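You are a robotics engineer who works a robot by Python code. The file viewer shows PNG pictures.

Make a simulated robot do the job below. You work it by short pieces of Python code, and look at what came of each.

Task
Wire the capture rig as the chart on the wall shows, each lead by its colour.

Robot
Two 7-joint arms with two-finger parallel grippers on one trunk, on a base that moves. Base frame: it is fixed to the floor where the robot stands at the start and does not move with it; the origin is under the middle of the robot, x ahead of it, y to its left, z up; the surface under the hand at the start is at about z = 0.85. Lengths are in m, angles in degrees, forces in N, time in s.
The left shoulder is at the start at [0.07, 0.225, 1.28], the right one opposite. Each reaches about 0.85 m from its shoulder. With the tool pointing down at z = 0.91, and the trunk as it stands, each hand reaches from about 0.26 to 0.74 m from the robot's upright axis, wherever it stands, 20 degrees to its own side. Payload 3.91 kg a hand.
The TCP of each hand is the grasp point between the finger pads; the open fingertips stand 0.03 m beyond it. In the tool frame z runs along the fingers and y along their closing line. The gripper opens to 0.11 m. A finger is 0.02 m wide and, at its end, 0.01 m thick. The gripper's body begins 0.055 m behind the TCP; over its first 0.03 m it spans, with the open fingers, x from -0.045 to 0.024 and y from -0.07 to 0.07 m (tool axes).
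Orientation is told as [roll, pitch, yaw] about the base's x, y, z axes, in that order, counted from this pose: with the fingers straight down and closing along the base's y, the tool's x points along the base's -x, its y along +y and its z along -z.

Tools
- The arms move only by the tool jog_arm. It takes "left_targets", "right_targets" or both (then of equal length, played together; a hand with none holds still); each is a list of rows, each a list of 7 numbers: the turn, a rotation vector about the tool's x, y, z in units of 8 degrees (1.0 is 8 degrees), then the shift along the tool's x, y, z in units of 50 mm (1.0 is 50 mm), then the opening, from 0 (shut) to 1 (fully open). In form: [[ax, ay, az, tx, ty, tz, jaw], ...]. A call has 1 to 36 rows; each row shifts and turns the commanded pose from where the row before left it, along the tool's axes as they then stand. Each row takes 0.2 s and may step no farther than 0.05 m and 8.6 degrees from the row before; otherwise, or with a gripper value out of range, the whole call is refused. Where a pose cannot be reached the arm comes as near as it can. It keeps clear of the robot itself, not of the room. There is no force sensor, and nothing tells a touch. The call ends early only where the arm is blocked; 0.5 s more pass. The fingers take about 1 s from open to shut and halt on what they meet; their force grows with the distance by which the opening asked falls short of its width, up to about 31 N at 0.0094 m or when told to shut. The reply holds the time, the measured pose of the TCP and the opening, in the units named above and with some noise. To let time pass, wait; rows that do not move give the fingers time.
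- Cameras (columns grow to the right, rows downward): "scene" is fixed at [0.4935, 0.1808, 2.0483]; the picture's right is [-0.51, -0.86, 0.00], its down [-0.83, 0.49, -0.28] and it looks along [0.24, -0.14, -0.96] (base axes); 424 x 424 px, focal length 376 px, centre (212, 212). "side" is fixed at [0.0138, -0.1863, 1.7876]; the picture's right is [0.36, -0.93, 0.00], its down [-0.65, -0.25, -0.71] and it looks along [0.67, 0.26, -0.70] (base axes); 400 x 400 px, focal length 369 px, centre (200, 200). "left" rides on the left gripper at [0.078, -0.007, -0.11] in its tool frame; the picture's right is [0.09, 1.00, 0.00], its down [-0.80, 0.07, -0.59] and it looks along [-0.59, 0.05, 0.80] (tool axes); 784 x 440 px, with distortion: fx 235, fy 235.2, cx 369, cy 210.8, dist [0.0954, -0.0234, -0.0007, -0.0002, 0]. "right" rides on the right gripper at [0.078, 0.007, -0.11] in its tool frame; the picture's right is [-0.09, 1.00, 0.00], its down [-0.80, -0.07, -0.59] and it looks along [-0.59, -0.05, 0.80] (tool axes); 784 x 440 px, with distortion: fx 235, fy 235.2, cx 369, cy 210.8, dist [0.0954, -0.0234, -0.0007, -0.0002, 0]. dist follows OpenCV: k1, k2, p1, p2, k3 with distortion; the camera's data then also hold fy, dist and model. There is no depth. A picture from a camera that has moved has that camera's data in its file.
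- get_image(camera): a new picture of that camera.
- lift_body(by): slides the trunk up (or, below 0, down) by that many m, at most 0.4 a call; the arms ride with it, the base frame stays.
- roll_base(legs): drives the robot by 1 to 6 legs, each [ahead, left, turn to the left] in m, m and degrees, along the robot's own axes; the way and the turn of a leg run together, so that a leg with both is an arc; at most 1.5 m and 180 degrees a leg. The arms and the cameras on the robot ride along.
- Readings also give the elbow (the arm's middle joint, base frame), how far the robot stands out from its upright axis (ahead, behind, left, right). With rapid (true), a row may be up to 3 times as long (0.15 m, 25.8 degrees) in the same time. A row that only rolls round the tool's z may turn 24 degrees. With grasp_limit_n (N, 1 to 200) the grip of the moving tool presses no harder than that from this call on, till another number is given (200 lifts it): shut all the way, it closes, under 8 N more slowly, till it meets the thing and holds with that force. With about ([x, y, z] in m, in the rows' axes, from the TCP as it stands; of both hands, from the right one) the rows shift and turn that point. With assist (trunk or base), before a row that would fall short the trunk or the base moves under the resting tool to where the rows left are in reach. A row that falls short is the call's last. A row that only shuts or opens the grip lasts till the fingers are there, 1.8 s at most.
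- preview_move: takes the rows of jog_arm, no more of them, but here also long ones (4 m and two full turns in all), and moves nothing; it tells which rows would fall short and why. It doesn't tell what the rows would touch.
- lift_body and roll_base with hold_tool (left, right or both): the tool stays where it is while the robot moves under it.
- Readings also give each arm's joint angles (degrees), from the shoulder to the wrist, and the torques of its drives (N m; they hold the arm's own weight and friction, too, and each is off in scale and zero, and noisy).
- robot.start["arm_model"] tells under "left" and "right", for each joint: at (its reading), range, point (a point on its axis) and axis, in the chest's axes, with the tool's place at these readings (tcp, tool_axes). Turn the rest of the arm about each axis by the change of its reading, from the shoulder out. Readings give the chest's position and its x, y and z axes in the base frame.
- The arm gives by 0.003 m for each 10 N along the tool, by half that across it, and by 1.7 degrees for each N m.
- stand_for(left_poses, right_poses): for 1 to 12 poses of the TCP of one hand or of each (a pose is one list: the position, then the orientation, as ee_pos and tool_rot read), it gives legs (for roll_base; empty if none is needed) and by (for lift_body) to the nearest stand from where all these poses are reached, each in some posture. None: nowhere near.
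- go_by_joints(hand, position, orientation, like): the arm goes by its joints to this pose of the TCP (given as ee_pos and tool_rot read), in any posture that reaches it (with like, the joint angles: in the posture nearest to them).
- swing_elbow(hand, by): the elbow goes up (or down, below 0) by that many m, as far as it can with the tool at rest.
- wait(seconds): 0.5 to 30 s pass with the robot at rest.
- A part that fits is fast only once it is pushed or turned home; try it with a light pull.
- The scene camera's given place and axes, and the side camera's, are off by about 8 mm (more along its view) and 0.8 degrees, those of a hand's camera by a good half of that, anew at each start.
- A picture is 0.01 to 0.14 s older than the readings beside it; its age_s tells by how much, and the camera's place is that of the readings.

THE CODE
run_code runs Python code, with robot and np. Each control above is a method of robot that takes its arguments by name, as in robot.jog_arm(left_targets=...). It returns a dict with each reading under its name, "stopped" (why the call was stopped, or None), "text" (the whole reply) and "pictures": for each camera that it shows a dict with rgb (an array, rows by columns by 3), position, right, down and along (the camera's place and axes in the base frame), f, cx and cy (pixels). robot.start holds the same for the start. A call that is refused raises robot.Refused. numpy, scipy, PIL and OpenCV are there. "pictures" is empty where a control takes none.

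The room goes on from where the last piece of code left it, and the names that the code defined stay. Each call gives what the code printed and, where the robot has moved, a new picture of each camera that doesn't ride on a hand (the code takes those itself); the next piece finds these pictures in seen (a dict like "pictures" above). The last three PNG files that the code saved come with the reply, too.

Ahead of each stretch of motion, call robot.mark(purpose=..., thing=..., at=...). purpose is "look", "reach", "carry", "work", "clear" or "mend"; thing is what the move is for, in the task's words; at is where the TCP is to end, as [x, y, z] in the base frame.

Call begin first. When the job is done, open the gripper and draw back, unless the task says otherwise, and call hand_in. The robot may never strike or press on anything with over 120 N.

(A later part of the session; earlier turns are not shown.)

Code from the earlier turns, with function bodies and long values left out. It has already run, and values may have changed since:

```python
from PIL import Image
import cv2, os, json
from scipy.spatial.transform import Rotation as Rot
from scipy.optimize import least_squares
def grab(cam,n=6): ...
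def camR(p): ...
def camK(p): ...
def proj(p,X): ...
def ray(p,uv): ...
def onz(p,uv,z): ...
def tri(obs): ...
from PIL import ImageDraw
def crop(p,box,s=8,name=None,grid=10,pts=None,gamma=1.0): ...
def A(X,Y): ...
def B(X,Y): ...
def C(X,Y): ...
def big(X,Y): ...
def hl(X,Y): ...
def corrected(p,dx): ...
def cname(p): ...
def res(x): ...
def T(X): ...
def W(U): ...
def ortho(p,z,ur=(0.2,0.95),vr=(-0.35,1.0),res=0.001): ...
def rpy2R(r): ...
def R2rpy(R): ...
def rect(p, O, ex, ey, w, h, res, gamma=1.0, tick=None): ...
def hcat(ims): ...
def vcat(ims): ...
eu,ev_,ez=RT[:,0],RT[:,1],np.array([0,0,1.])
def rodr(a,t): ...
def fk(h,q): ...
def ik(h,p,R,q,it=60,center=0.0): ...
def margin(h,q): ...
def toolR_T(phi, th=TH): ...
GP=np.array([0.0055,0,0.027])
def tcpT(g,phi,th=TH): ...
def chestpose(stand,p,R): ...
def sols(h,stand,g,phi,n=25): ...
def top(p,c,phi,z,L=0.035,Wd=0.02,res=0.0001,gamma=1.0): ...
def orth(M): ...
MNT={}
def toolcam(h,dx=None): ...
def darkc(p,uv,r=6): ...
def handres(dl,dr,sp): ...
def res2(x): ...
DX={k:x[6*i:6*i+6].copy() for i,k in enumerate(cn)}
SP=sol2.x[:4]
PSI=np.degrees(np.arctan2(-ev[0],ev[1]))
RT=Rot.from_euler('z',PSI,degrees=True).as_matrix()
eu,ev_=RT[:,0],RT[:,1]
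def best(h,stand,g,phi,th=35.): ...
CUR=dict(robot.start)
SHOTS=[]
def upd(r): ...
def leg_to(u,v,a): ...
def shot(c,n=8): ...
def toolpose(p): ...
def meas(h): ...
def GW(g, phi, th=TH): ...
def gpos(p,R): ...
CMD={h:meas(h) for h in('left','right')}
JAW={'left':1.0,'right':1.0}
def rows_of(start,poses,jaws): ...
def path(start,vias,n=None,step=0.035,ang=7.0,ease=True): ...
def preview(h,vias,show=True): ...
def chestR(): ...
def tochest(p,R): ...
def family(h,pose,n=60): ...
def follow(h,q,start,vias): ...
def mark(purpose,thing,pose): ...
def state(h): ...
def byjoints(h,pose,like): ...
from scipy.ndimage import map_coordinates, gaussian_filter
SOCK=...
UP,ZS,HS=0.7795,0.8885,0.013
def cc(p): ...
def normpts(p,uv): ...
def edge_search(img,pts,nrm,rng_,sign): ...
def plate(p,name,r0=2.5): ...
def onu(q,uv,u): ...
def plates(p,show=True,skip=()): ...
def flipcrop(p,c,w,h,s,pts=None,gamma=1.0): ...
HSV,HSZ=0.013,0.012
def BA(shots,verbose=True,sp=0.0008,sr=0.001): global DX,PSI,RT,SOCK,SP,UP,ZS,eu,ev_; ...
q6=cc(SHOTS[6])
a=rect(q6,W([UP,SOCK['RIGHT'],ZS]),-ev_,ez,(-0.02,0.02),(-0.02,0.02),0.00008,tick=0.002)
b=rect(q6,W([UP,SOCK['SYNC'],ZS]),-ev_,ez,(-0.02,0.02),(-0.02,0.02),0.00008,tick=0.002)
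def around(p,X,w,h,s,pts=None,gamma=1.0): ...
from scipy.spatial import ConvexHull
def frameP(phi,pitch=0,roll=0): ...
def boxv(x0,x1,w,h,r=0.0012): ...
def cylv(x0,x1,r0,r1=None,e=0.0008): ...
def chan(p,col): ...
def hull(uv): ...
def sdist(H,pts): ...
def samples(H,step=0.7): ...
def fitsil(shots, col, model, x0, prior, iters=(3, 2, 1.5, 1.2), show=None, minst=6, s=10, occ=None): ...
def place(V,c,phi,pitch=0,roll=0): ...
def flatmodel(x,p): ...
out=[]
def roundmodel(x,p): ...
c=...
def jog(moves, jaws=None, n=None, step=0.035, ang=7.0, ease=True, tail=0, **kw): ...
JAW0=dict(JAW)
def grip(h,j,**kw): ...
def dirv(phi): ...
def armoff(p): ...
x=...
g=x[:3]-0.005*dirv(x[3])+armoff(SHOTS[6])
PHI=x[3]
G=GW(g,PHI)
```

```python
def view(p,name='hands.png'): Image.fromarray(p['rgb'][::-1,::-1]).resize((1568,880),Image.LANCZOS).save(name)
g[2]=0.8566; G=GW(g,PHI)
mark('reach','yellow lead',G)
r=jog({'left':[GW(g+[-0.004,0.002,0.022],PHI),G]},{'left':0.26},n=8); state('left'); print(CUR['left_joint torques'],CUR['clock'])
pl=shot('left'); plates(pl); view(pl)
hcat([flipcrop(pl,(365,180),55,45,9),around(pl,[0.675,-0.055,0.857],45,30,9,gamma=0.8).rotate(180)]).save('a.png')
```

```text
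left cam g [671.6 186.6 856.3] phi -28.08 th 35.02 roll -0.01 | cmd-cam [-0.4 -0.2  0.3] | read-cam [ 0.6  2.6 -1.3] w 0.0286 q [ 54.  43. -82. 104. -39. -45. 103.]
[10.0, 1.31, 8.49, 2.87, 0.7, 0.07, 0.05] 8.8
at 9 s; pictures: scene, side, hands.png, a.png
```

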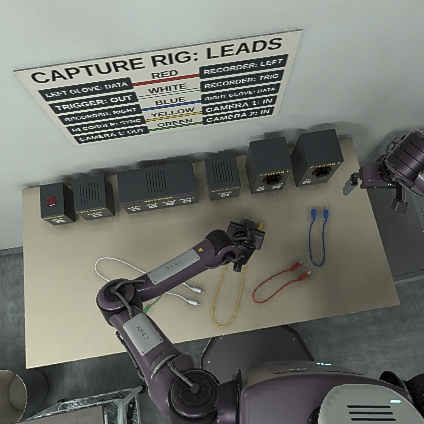

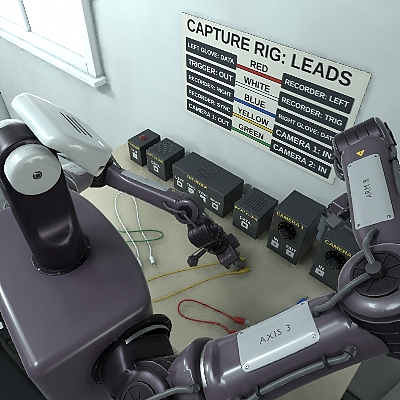

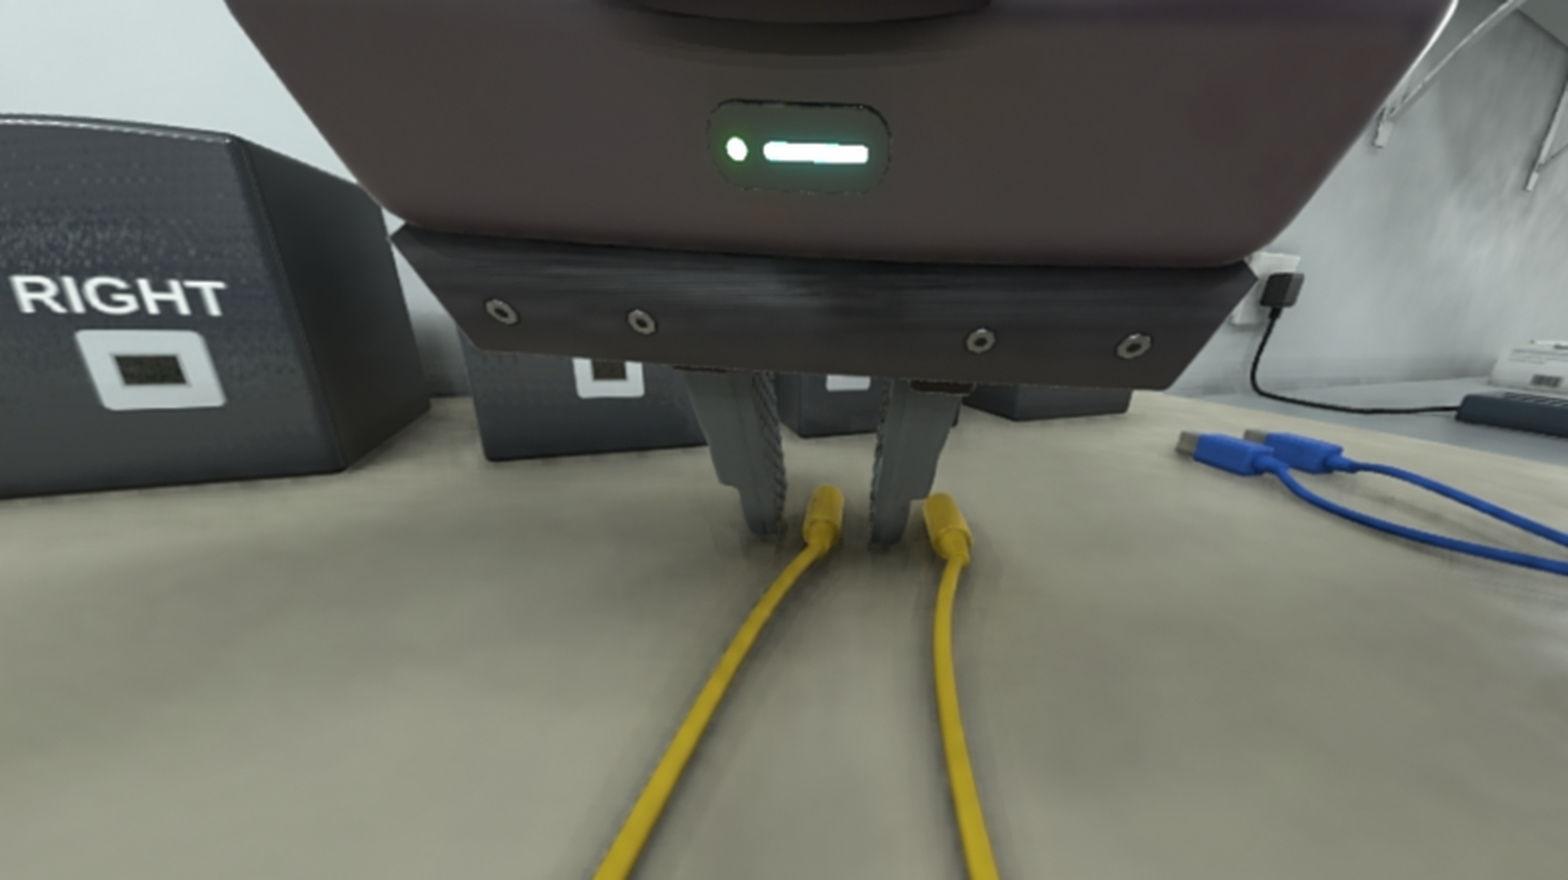

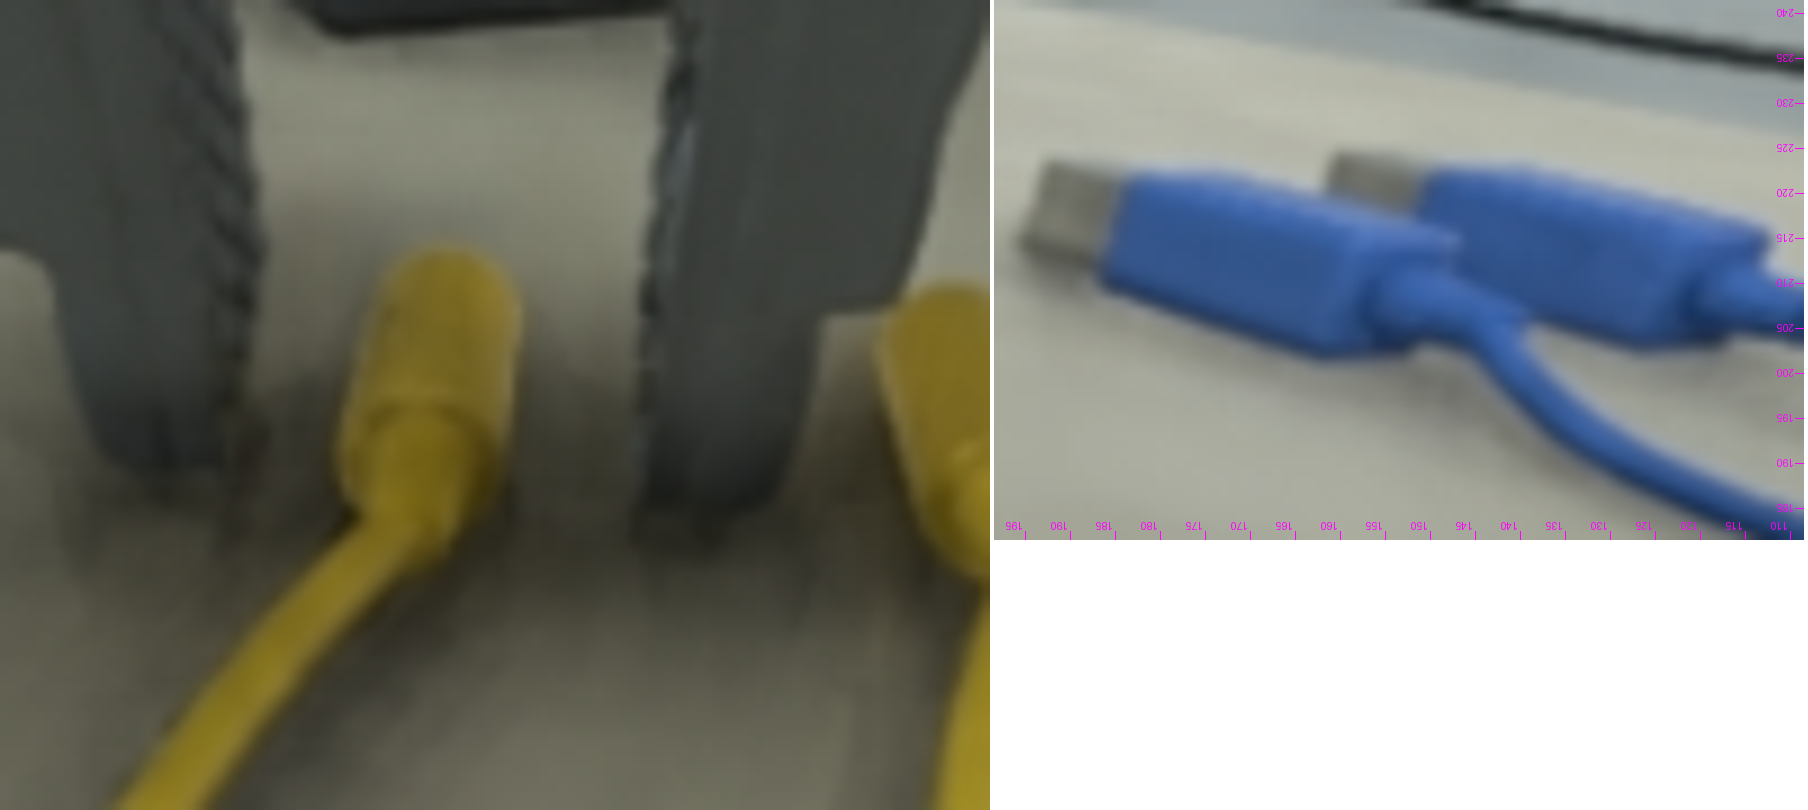

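```python
def raw(p):
    q=dict(p); q['q_']=corrected(p,DX[p['cam']]); return q
x,so,im=fitsil([raw(SHOTS[6]),raw(SHOTS[7])],'yellow',roundmodel,[0.6756,0.1842,0.8559,-28,0.026,0.011],lambda x:[0],show=True); print(np.round(x*[1e3,1e3,1e3,1,1e3,1e3],2),so.cost); im.save('a.png')
XB=x.copy()
P7,R7=toolpose(SHOTS[7]); print('plug centre in tool',np.round(R7.T@(W(x[:3])-P7)*1e3,2))
r=grip('left',0.0); state('left'); print(CUR['clock'])
pl=shot('left'); hcat([flipcrop(SHOTS[7],(370,185),40,40,10),flipcrop(pl,(370,185),40,40,10)]).save('b.png')
```

```text
[671.67 186.74 859.16 -28.94  26.42  10.69] 33.746086529232585
plug centre in tool [ 3.85  0.12 24.65]
left cam g [671.9 186.7 856.2] phi -28.06 th 34.97 roll -0.02 | cmd-cam [-0.6 -0.3  0.4] | read-cam [ 0.6  2.5 -1.3] w 0.0104 q [ 54.  43. -82. 104. -39. -45. 103.]
9.8
at 10 s; pictures: scene, side, a.png, b.png
```

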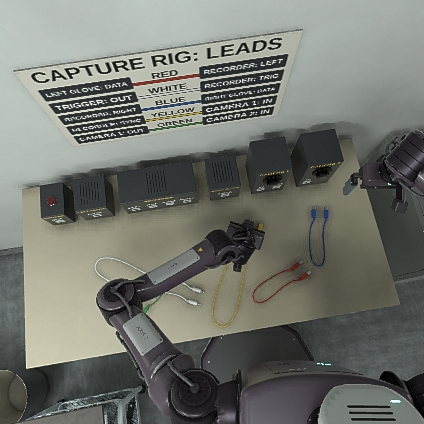

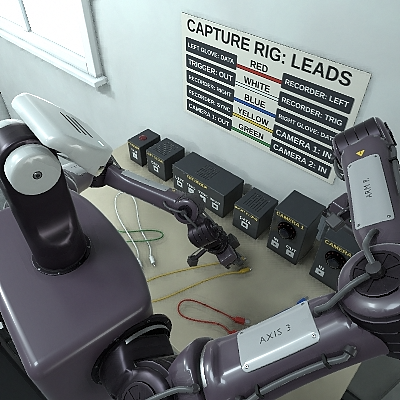

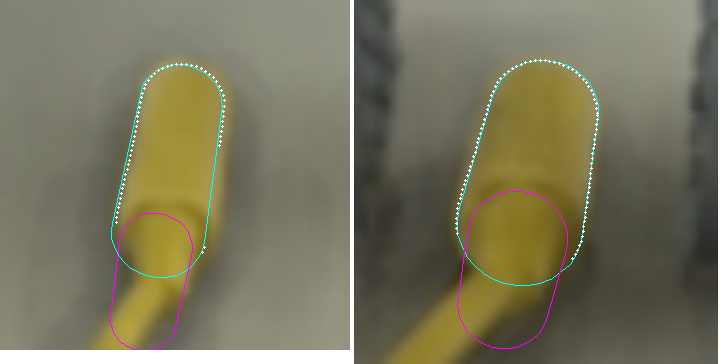

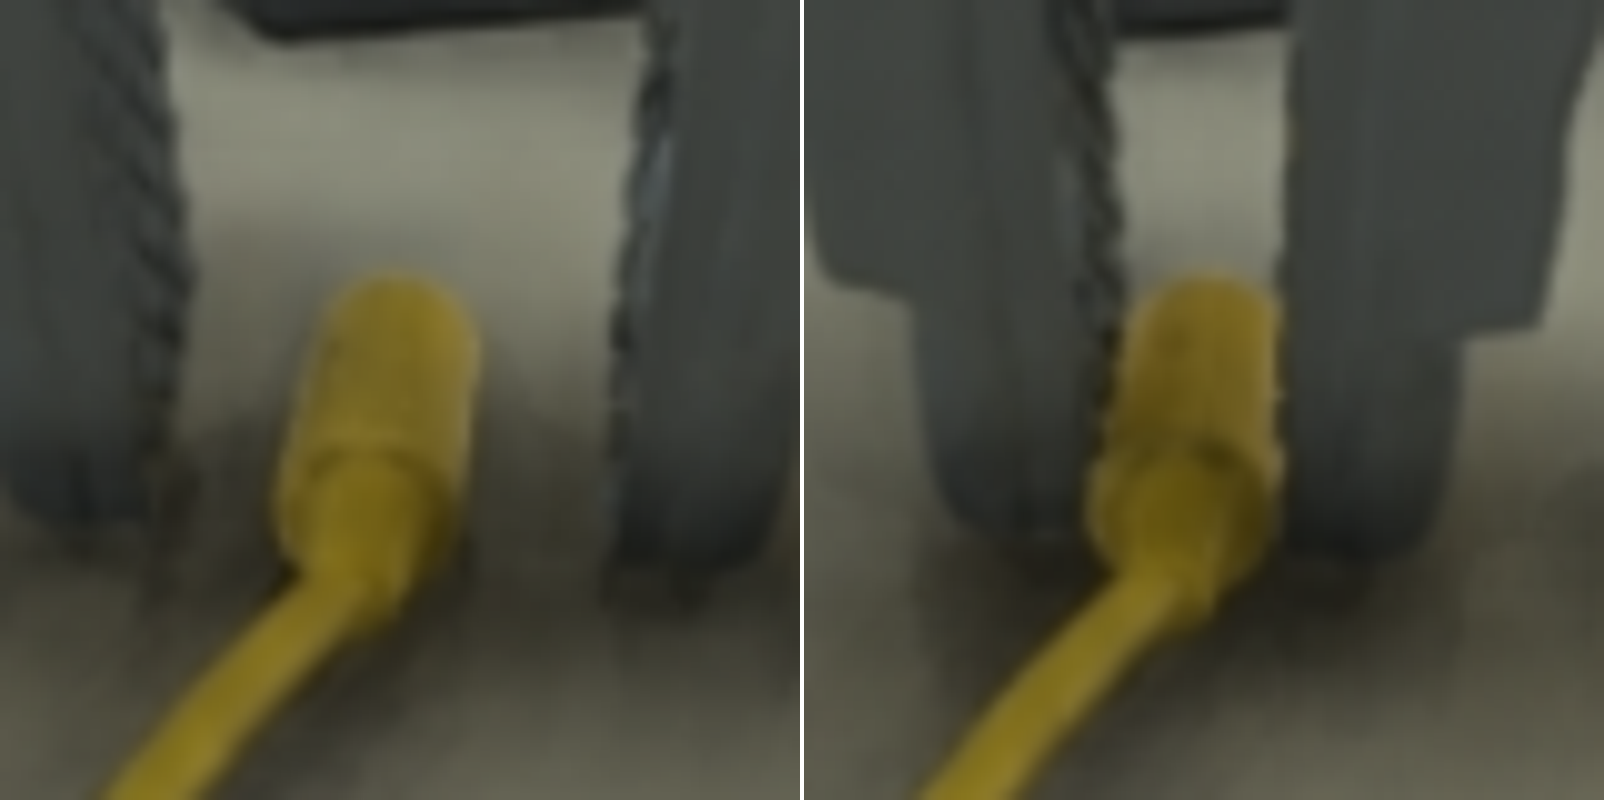

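```python
def plate(p,name,r0=2.5,dbg=False):
    q=cc(p); g=p['f32'].mean(2); c=np.array([UP,SOCK[name],ZS]); Xc=(W(c)-q['position'])@camR(q)
    if Xc[2]<0.05 or np.abs(Xc[:2]/Xc[2]).max()>1.7: return None
    cor=proj(q,W([c+[0,a*HSV,b*HSZ] for a,b in[(-1,-1),(1,-1),(1,1),(-1,1)]]))
    if cor.min()<3 or cor[:,0].max()>g.shape[1]-4 or cor[:,1].max()>g.shape[0]-4: return None
    side=min(np.linalg.norm(cor[i]-cor[(i+1)%4]) for i in range(4)); px=side/0.024; m=1.2/px
    ringp=lambda a,b:proj(q,W([c+[0,s*a,t*b] for s in np.linspace(-1,1,7) for t in np.linspace(-1,1,7) if max(abs(s),abs(t))>.99]))
    ring=ringp(HSV-m,HSZ-m); out_=ringp(HSV+m,HSZ+m); R_=max(5,0.005*px); D=np.arange(-R_,R_+.1,.5); DD=np.array(np.meshgrid(D,D)).reshape(2,-1).T
    val=lambda r:map_coordinates(g,(r[None]+DD[:,None]).reshape(-1,2).T[::-1],order=1).reshape(len(DD),-1).mean(1)
    s=val(ring)-val(out_); k=s.argmax()
    if dbg: print('coarse',s[k],DD[k])
    if s[k]<40: return None
    cor=cor+DD[k]
    for it in range(2):
        lines=[];rms=0;mins=99
        for i in range(4):
            a,b=cor[i],cor[(i+1)%4]; d=(b-a)/np.linalg.norm(b-a); n=np.array([d[1],-d[0]]); n*=np.sign(n@(a-cor.mean(0)))
            pts=a+np.linspace(.18,.82,15)[:,None]*(b-a); e,st=edge_search(g,pts,[n]*15,min(r0,max(1.4,side*0.22)),-1); mins=min(mins,st.min())
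            m_=e.mean(0); dd=np.linalg.svd(e-m_)[2][0]; nn=np.array([dd[1],-dd[0]]); lines.append((nn,nn@m_)); rms=max(rms,np.abs((e-m_)@nn).max())
        cor=np.array([np.linalg.solve(np.array([lines[i-1][0],lines[i][0]]),[lines[i-1][1],lines[i][1]]) for i in range(4)])
    if dbg: print(mins,rms)
    if mins<12 or rms>0.5: return None
    n=np.c_[normpts(q,cor),np.ones(4)]; x=np.cross(np.cross(n[0],n[2]),np.cross(n[1],n[3])); x/=x[2]
    K,d=camK(q); ctr=cv2.projectPoints(x.reshape(1,1,3),np.zeros(3),np.zeros(3),K,d)[0].ravel()
    return dict(c=ctr,cor=cor,side=side)
plate(SHOTS[7],'RIGHT',dbg=True); plates(SHOTS[7]); plates(SHOTS[8]); plates(SHOTS[6])
def fromread(p):
    h=p['cam']; R=rpy2R(p['rot']); q=dict(p); q['position']=p['ee']+toolpose(p)[1]@MNT[h][0]
    q['q_']=corrected(q,DX[h]); return q
for nm,f in[('cam',raw),('read',fromread)]:
    sh=[f(SHOTS[6]),f(SHOTS[7])]
    print(nm,[np.round(onu(s['q_'],s['pl']['RIGHT']['c'],UP)[0]*1e3,1) for s in sh if 'RIGHT' in s['pl']])
    for c,ph in[((0.6756,0.1842,0.8559),-28),((0.6555,0.149,0.8559),-27)]:
        x,so,im=fitsil(sh,'yellow',roundmodel,[*c,ph,0.026,0.011],lambda x:[0]); print('  ',np.round(x*[1e3,1e3,1e3,1,1e3,1e3],2),so.cost)
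        for s in sh:
            x,so,im=fitsil([s],'yellow',roundmodel,[*c,ph,0.026,0.011],lambda x:[(x[2]-0.8558)/0.0001]); print('      single',np.round(x*[1e3,1e3,1e3,1,1e3,1e3],2),so.cost)
    x,so,im=fitsil(sh,'blue',flatmodel,[0.676,-0.035,0.857,-11,0.0245,0.012,0.014],lambda x:[0]); print('  ',np.round(x*[1e3,1e3,1e3,1,1e3,1e3,1e3],2),so.cost)
```

```text
coarse 95.64874 [-3.8937  1.1063]
32.3114 0.17655805785631687
7 left RIGHT [707.2  254.51] v 368.9 z 889.9  size 25.8 x 24.0 px 40 
8 left RIGHT [707.09 254.61] v 368.8 z 889.8  size 25.8 x 24.0 px 40 
6 left SYNC [714.82 173.07] v 426.4 z 889.1  size 26.2 x 24.2 px 30 
6 left RIGHT [613.1  182.85] v 370.7 z 889.0  size 26.1 x 24.3 px 26 
6 left C1IN [357.37 207.53] v 128.3 z 889.2  size 26.4 x 24.3 px 17 
6 left C1OUT [322.18 210.68] v 74.3 z 889.0  size 26.5 x 24.3 px 16 
cam [array([776.5, 369.5, 889.1]), array([776.5, 368.9, 889.9])]
   [671.67 186.74 859.16 -28.94  26.42  10.69] 33.746086529232585
      single [675.93 183.84 855.8  -28.13  25.41  11.35] 1.7174964910748263
      single [678.23 183.95 855.8  -28.55  26.16  11.47] 0.5902518482739001
   [661.93 145.22 852.7  -27.79  22.76  11.95] 10.995161996380844
      single [657.33 148.3  855.8  -27.74  25.93  11.18] 1.0238947622145473
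      single [659.63 148.16 855.8  -27.86  25.91  11.66] 1.1107263245710413
   [675.25 -32.41 858.87  -9.36  25.04  12.85  13.52] 7.531274717561029
read [array([776.5, 370. , 888.6]), array([776.5, 371. , 888.7])]
   [676.98 184.26 854.61 -28.08  25.63  11.4 ] 3.5404937665454215
      single [675.63 184.87 855.8  -28.13  25.31  11.29] 1.7177681058344276
      single [633.22 212.16 855.8  -29.54 124.88  11.38] 6.821979509349223
   [657.93 148.87 855.04 -27.67  25.95  11.2 ] 2.3081970194903416
      single [657.12 149.49 855.8  -27.73  25.8   11.13] 1.018792440509477
      single [602.71 173.22 855.8  -22.59 148.87   9.61] 2.6287763463270455
   [677.95 -36.63 856.01  -9.33  24.19  11.95  14.25] 10.504722810276341
at 10 s; pictures: none, as the robot has not moved
```

```python
def sock(k): return np.array([UP,SOCK[k],ZS])
g0=gpos(*CMD['left'])[0]; tgt=sock('SYNC')+[-0.044,-0.001,0.0]
mark('carry','yellow lead to RECORDER: SYNC',GW(sock('SYNC')+[-0.018,0,0],0))
r=jog({'left':[GW(g0+[0.0,0.004,0.03],PHI),GW((0.695,0.33,0.905),-8),GW((0.715,tgt[1]-0.008,0.895),0),GW(tgt,0)]},step=0.03); state('left'); print(CUR['clock'],CUR['left_joint torques'])
pl=shot('left'); plates(pl); view(pl)
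hcat([flipcrop(SHOTS[8],(370,200),45,55,8),flipcrop(pl,(370,200),45,55,8)]).save('b.png')
```

```text
left cam g [735.5 427.6 889.9] phi -0.11 th 35.00 roll 0.36 | cmd-cam [-3.  -2.3 -0.8] | read-cam [ 0.3  0.7 -1.1] w 0.0103 q [ 50.  69. -71. 106. -43. -38. 116.]
12.8 [8.44, 4.67, 9.95, 2.08, 0.78, -0.14, 0.12]
9 left LG [659.95 219.03] v 661.8 z 890.4  size 25.8 x 23.9 px 30 
9 left LEFT [502.19 209.64] v 538.1 z 890.4  size 25.8 x 23.7 px 28 
9 left TRIG [434.69 205.64] v 483.2 z 890.5  size 25.8 x 23.8 px 27 
9 left RIGHT [298.67 196.91] v 373.3 z 890.5  size 25.7 x 23.8 px 28 
9 left RG [120.24 184.64] v 249.3 z 890.5  size 25.8 x 23.8 px 32
at 13 s; pictures: scene, side, hands.png, b.png
```

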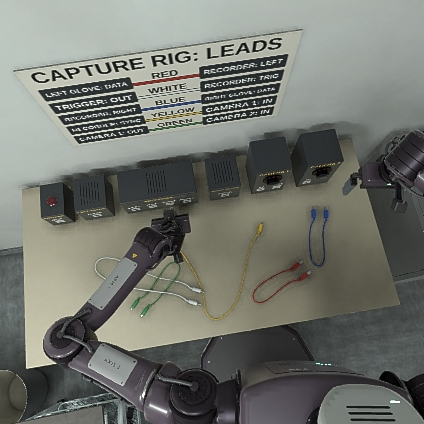

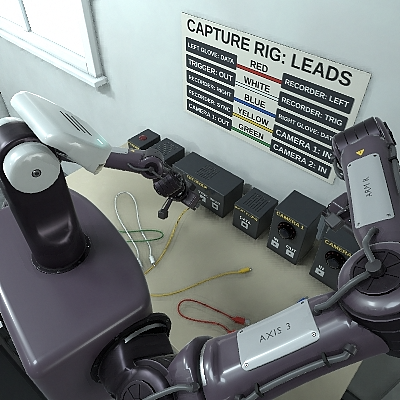

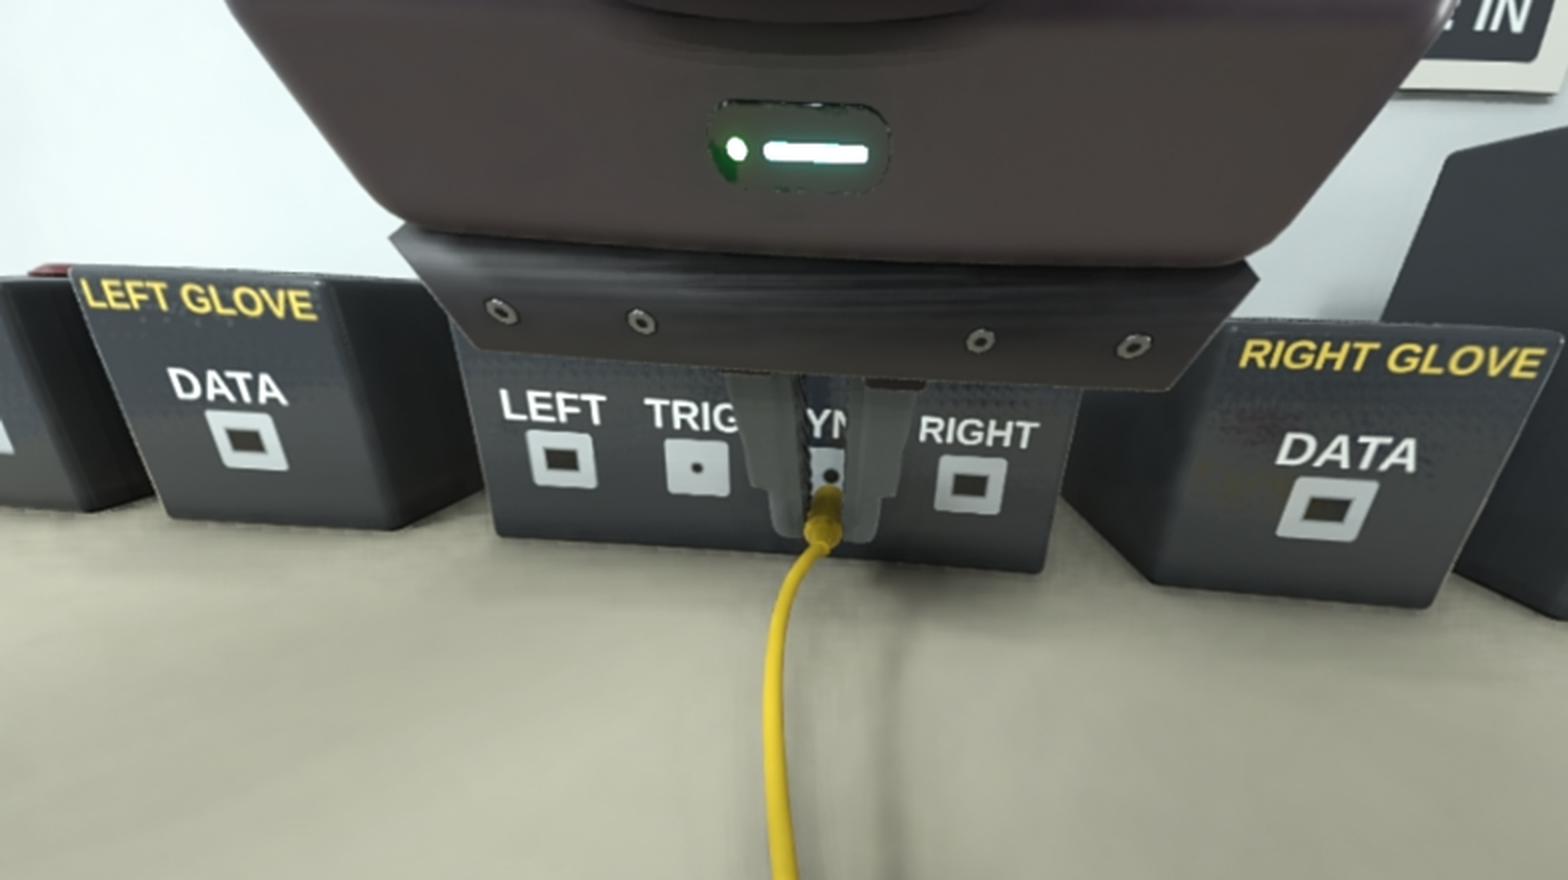

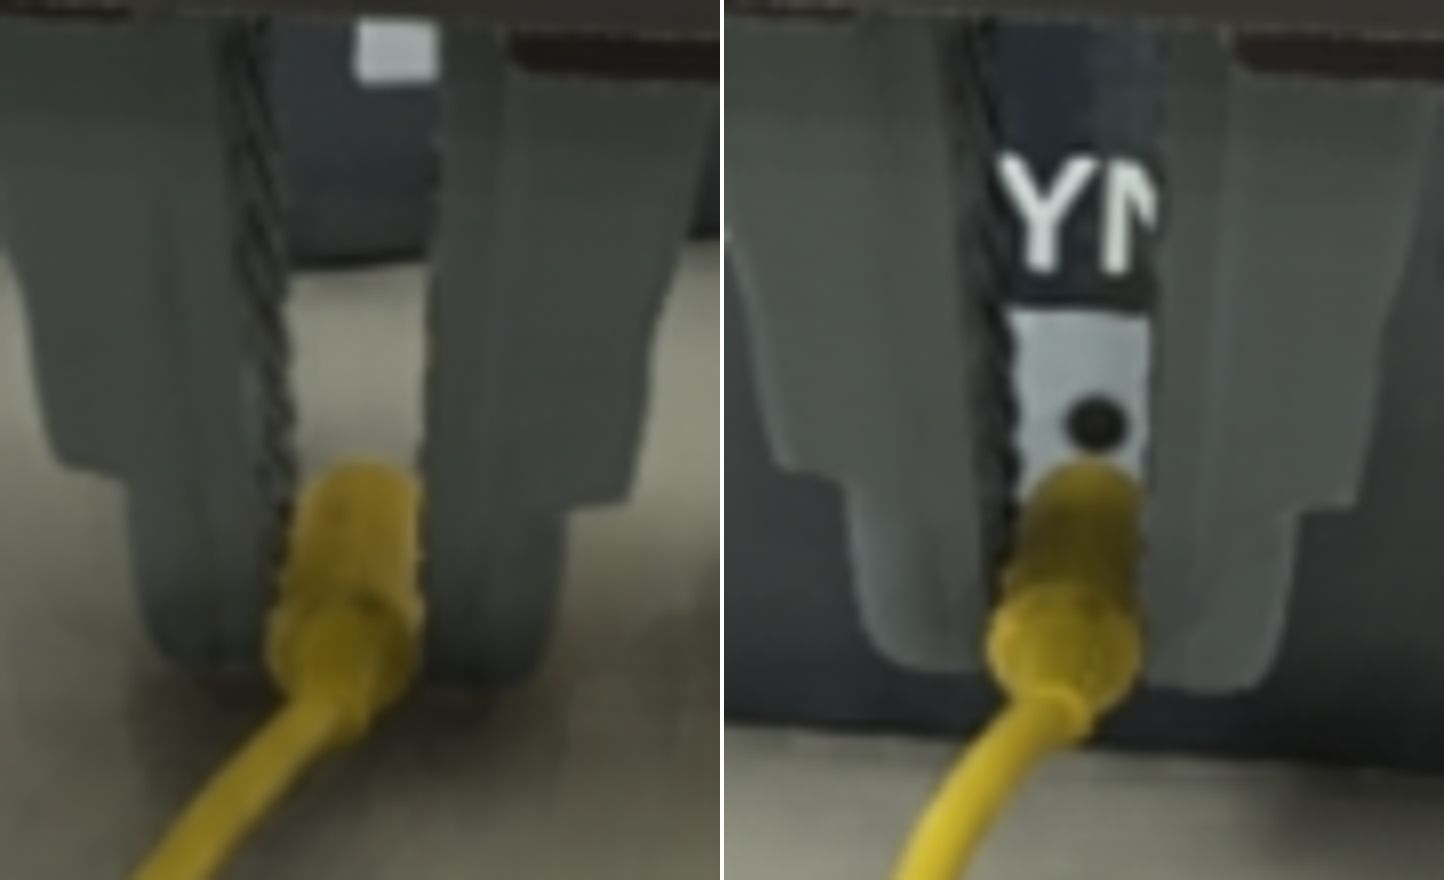

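```python
s=BA(SHOTS,sp=0.0018,sr=0.002)
def truetool(p):   # tool pose in table coordinates, from the adjusted camera pose
    q=cc(p); tc=toolcam(p['cam']); R=camR(q)@camR(tc).T; return q['position']-R@tc['position'],R
def hole(p,name,rad=0.0045):
    q=cc(p); c=sock(name); r=0.0001; a=np.arange(-0.007,0.007,r); A_,B_=np.meshgrid(a,a)
    uv=proj(q,W(c+np.c_[np.zeros(A_.size),A_.ravel(),B_.ravel()])); g=map_coordinates(p['f32'].mean(2),uv.T[::-1],order=1).reshape(A_.shape)
    m=np.zeros(2)
    for it in range(5):
        k=(A_-m[0])**2+(B_-m[1])**2<rad**2; th=(g[k].min()+np.percentile(g[k],90))/2; w=np.clip(th-g,0,None)*k; m=np.array([(A_*w).sum(),(B_*w).sum()])/w.sum()
    return m,2*np.sqrt((w>0).sum()*r*r/np.pi)
for k in['SYNC','TRIG']: print(k,hole(pl,k))
P,R=truetool(pl); print('true grasp point',gpos(P,R),'socket',sock('SYNC'))
# plug in the tool frame: body horizontal at pickup, in the mid plane
def heldmodel(h,P,R,dims,kind):
    Rp=R@toolR_T(0).T     # plug axes when it was level at pickup
    def m(x,p):
        Rq=Rp@frameP(x[3],x[4]); c=P+R@GP+Rp@x[:3]; L=dims[0]
        V=cylv(-L/2,L/2,x[5]/2) if kind=='round' else boxv(-L/2,L/2,x[5],dims[2])
        return V@Rq.T+c,[cylv(-L/2-0.013,-L/2,0.0035,0.0042)@Rq.T+c]
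    return m
for i in(7,):
    p=SHOTS[i]; P_,R_=truetool(p)
    for D in(0.011,0.0112,0.0114):
        x,so,im=fitsil([p],'yellow',heldmodel('left',P_,R_,(0.026,),'round'),[0.005,0,0,0,0,D],lambda x:[x[4]/0.1,(x[5]-D)/0.00001]); print(i,np.round(x*[1e3,1e3,1e3,1,1,1e3],2),so.cost)
    for z in(-0.0005,0,0.0005,0.001):
        x,so,im=fitsil([p],'yellow',heldmodel('left',P_,R_,(0.026,),'round'),[0.005,0,z,0,0,D],lambda x:[x[4]/0.1,(x[2]-z)/0.00001]); print(i,np.round(x*[1e3,1e3,1e3,1,1,1e3],2),so.cost)
print('pickup true g',gpos(*truetool(SHOTS[7])),gpos(*truetool(SHOTS[6])))
x,so,im=fitsil([SHOTS[i] for i in(6,7,5,4,3)],'yellow',roundmodel,[0.6756,0.1852,0.8559,-28,0.026,0.011],lambda x:[0]); print(np.round(x*[1e3,1e3,1e3,1,1e3,1e3],2),so.cost)
q=cc(pl); rect(q,W([UP+0.0005,0.45,0]),-ev_,ez,(-0.14,0.14),(0.84,0.91),0.00018,tick=0.005).save('a.png')
```

```text
cost 22.3 n 163 UP 0.7778 ZS 0.8894 PSI -21.302 {'TRIGGER': np.float64(782.6), 'LG': np.float64(662.9), 'LEFT': np.float64(537.6), 'TRIG': np.float64(482.0), 'SYNC': np.float64(426.4), 'RIGHT': np.float64(370.7), 'RG': np.float64(245.1), 'C1IN': np.float64(127.7), 'C1OUT': np.float64(74.5), 'C2IN': np.float64(-26.5)}
[-0.0007 -0.0015  0.0007 -0.0028 -0.0008  0.0027] [-0.0019  0.0038  0.0104 -0.0091 -0.0077  0.0007]
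[ 0.1 -0.8  0.4  0.8  0.8 -1.3 -0.7  1.8  0.7 -0.  -1.  -0.2 -0.5 -0.   0.2  0.3  0.9 -0.5  0.3  0.5  0.3 -1.  -0.7  1.7 -0.9  0.7  0.5 -0.2  0.2 -0.2 -0.3
 -0.2 -0.4]
2 left [-0.4  0.4  2.6] [-0.04 -0.07 -0.04]
3 right [-0.2 -1.8  0.5] [ 0.01 -0.04 -0.01]
4 left [ 0.2 -0.9 -0.3] [-0.   -0.02 -0.04]
5 right [ 2.   0.9 -2.5] [-0.    0.01  0.04]
6 left [1.1 1.  0.1] [0.02 0.03 0.07]
7 left [-0.4  0.7 -0.2] [ 0.    0.01 -0.01]
8 left [-0.4  0.7 -0.2] [ 0.    0.01 -0.01]
9 left [-1.  -1.8 -0.2] [ 0.01 -0.04 -0.  ]
SYNC (array([-0.    , -0.0002]), np.float64(0.00616594946506959))
TRIG (array([ 0.0002, -0.0001]), np.float64(0.004321854245721949))
true grasp point (array([0.7345, 0.4256, 0.8897]), np.float64(-0.15012817570708437), np.float64(34.990906244539936), np.float64(0.3459156068973127)) socket [0.7778 0.4264 0.8894]
7 [ 1.66  0.45  1.98 -0.39 -0.01 11.  ] 0.8071346319504189
7 [ 3.89  0.58  0.96 -0.4  -0.01 11.2 ] 0.6221795303771938
7 [ 6.05  0.7  -0.02 -0.41 -0.   11.4 ] 0.5774675517549646
7 [ 7.1   0.76 -0.5  -0.42  0.   11.49] 0.5846215201892675
7 [ 6.    0.7   0.   -0.41 -0.   11.39] 0.5836754302208036
7 [ 4.91  0.63  0.5  -0.4  -0.   11.3 ] 0.579821075393
7 [ 3.81  0.57  1.   -0.4  -0.01 11.2 ] 0.6064651766125007
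pickup true g (array([0.6712, 0.1872, 0.8561]), np.float64(-28.080102646228585), np.float64(35.013177408052464), np.float64(-0.009583370233307223)) (array([0.6448, 0.2031, 0.9219]), np.float64(-26.71478365655561), np.float64(34.97869100136686), np.float64(-0.06505066018992))
[676.6  185.16 856.2  -28.36  26.4   11.16] 16.320510214569936
at 13 s; pictures: a.png
```

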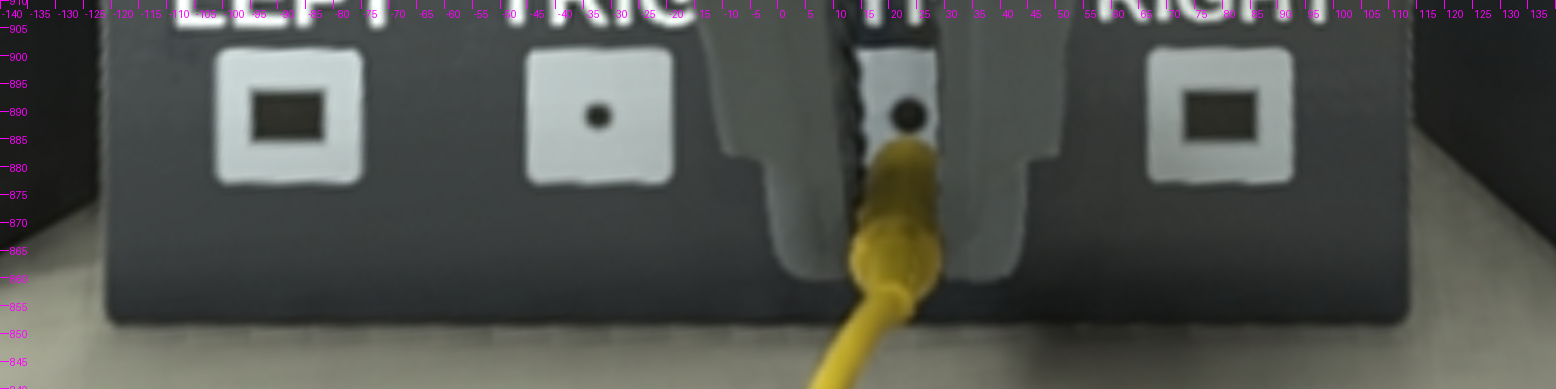

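```python
def locate(p,sp=0.003,sr=0.0015,skip=(),show=False):
    p.pop('fix',None); plates(p,False,skip); q0=corrected(p,DX[p['cam']]); ks=list(p['pl'])
    if not ks: p['fix']=np.zeros(6); return
    Xs=W(np.array([sock(k) for k in ks])); uv=np.array([p['pl'][k]['c'] for k in ks])
    f=lambda e:np.r_[((proj(corrected(q0,e),Xs)-uv)/0.12).ravel(),e/([sp]*3+[sr]*3)]
    so=least_squares(f,np.zeros(6),x_scale=0.001,loss='soft_l1'); p['fix']=so.x
    if show: print(ks,np.round(so.fun,1))
def look(h,skip=(),n=8):
    p=shot(h,n); locate(p,skip=skip); g,phi,th,roll=gpos(*truetool(p)); gc=gpos(*toolpose(p))[0]; gm=gpos(*CMD[h])[0]
    print('#%d %s true g'%(p['id'],h),np.round(g*1e3,2),'phi %.2f th %.2f roll %.2f'%(phi,th,roll),'| cam-true',np.round((gc-g)*1e3,2),'| cmd-true',np.round((gm-g)*1e3,2),'| w',p['w'],list(p['pl']))
    p['g']=g; return p
def force(h,t0):
    q=np.array(CUR[h+'_joint angles']); J=fk(h,q)[2]; dt=np.array(CUR[h+'_joint torques'])-t0
    return T(chestR()@np.linalg.lstsq(J[:3].T,dt,rcond=None)[0])
def shift(h,d,n=None,jaw=None,tail=0,**kw):
    p,R=CMD[h]; return jog({h:[(p+W(d),R)]},None if jaw is None else {h:jaw},n=n,tail=tail,**kw)
locate(pl,show=True); print(np.round(gpos(*truetool(pl))[0]*1e3,2),np.round((gpos(*CMD['left'])[0]-gpos(*truetool(pl))[0])*1e3,2))
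t0=np.array(CUR['left_joint torques'])
mark('work','yellow lead into RECORDER: SYNC',GW(sock('SYNC')+[-0.018,0,0],0))
p,R=CMD['left']
r=jog({'left':[(p+W([0.008,0.0003,-0.0005]),R),(p+W([0.0175,0.0003,-0.0005]),R)]},n=6)
pl=look('left'); print('force',force('left',t0),CUR['clock'])
hcat([flipcrop(SHOTS[9],(370,200),45,55,8),flipcrop(pl,(370,200),45,55,8)]).save('b.png')
```

```text
['LG', 'LEFT', 'TRIG', 'RIGHT', 'RG'] [-0.   0.3  0.   0.2 -0.2 -0.6  0.4 -0.5 -0.2  0.4 -0.6 -0.2 -0.3  0.  -0.4 -0. ]
[734.5  425.62 889.68] [-1.9  -0.39 -0.62]
#10 left true g [749.89 424.34 889.12] phi -0.12 th 35.05 roll 0.41 | cam-true [1.28 1.76 0.59] | cmd-true [ 0.21  1.18 -0.55] | w 0.0103 ['LG', 'LEFT', 'TRIG', 'RIGHT', 'RG']
force [ 3.7178 -2.0199 -1.4778] 14.4
at 14 s; pictures: scene, side, b.png
```

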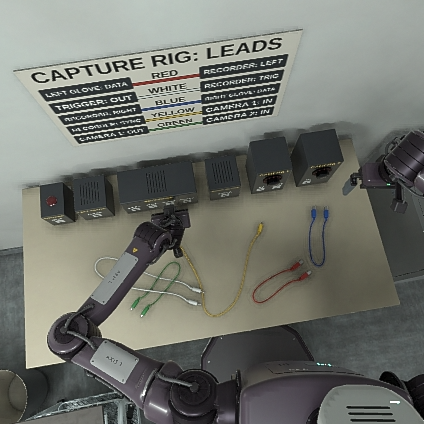

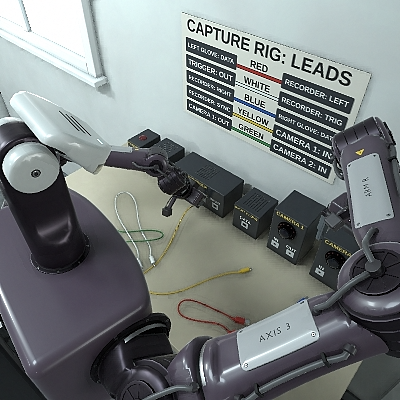

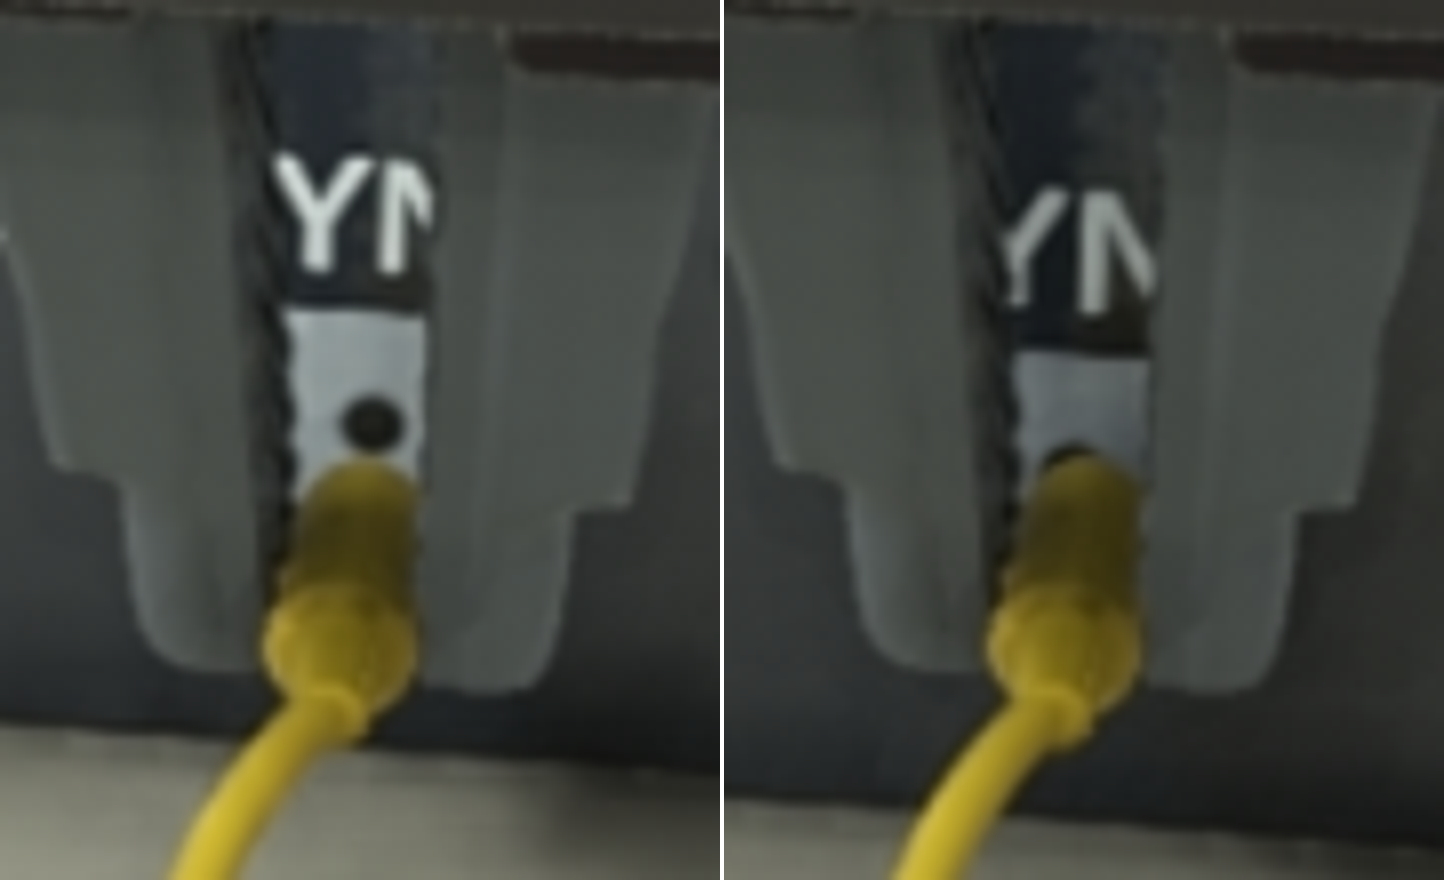

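```python
t1=np.array(CUR['left_joint torques'])
r=shift('left',[0,0.0014,0.0],n=2)
pl=look('left'); print('force',force('left',t0),CUR['clock'],CUR['left_joint torques'],t0,t1)
hcat([flipcrop(SHOTS[10],(370,200),45,55,8),flipcrop(pl,(370,200),45,55,8)]).save('b.png')
```

```text
#11 left true g [750.43 426.24 888.74] phi -0.11 th 35.12 roll 0.40 | cam-true [ 1.8   1.65 -0.17] | cmd-true [-0.34  0.68 -0.17] | w 0.0104 ['LG', 'LEFT', 'TRIG', 'RIGHT', 'RG']
force [ 1.1398 -0.5945 -1.3036] 15.0 [8.6, 4.18, 9.49, 1.92, 0.65, -0.04, 0.03] [ 8.44  4.67  9.95  2.08  0.78 -0.14  0.12] [ 9.5   3.32 10.34  2.    1.11 -0.03  0.02]
at 15 s; pictures: scene, side, b.png
```

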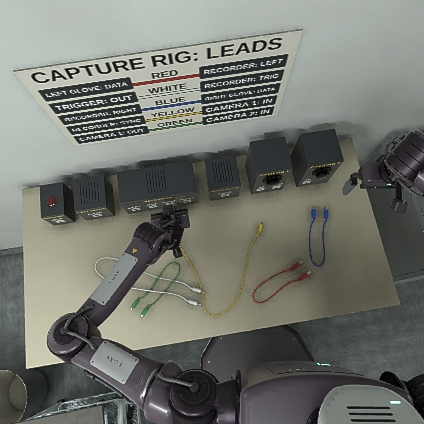

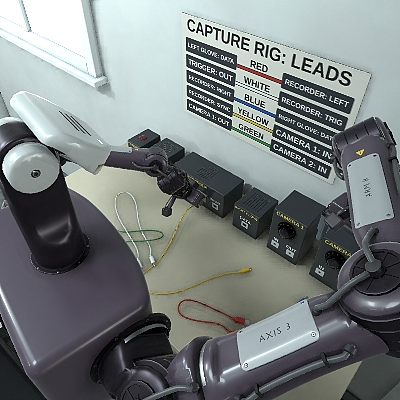

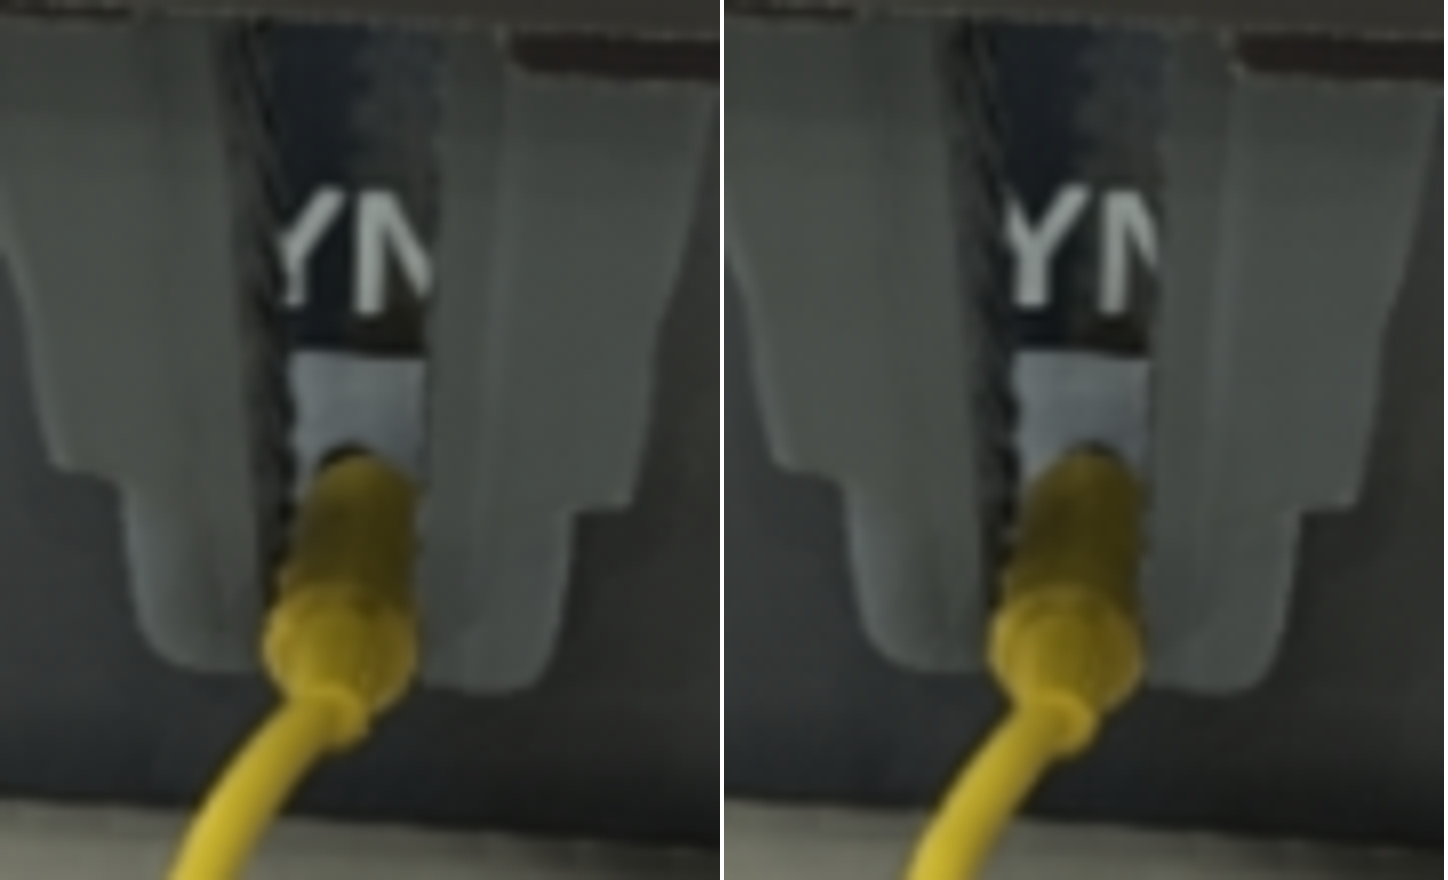

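```python
r=shift('left',[0.006,-0.0002,0.0004],n=3)
pl=look('left'); print('force',force('left',t0),CUR['clock'],CUR['left_joint torques'])
hcat([flipcrop(SHOTS[11],(370,200),45,55,8),flipcrop(pl,(370,200),45,55,8)]).save('b.png')
```

```text
#12 left true g [752.49 426.28 888.97] phi -0.26 th 34.66 roll 0.29 | cam-true [1.41 3.13 0.1 ] | cmd-true [ 3.61  0.44 -0.  ] | w 0.0104 ['LG', 'LEFT', 'TRIG', 'RIGHT', 'RG']
force [ 7.1078 -0.8037 -0.3805] 15.8 [10.84, 4.15, 12.3, 0.88, 1.4, -0.22, 0.1]
at 16 s; pictures: scene, side, b.png
```

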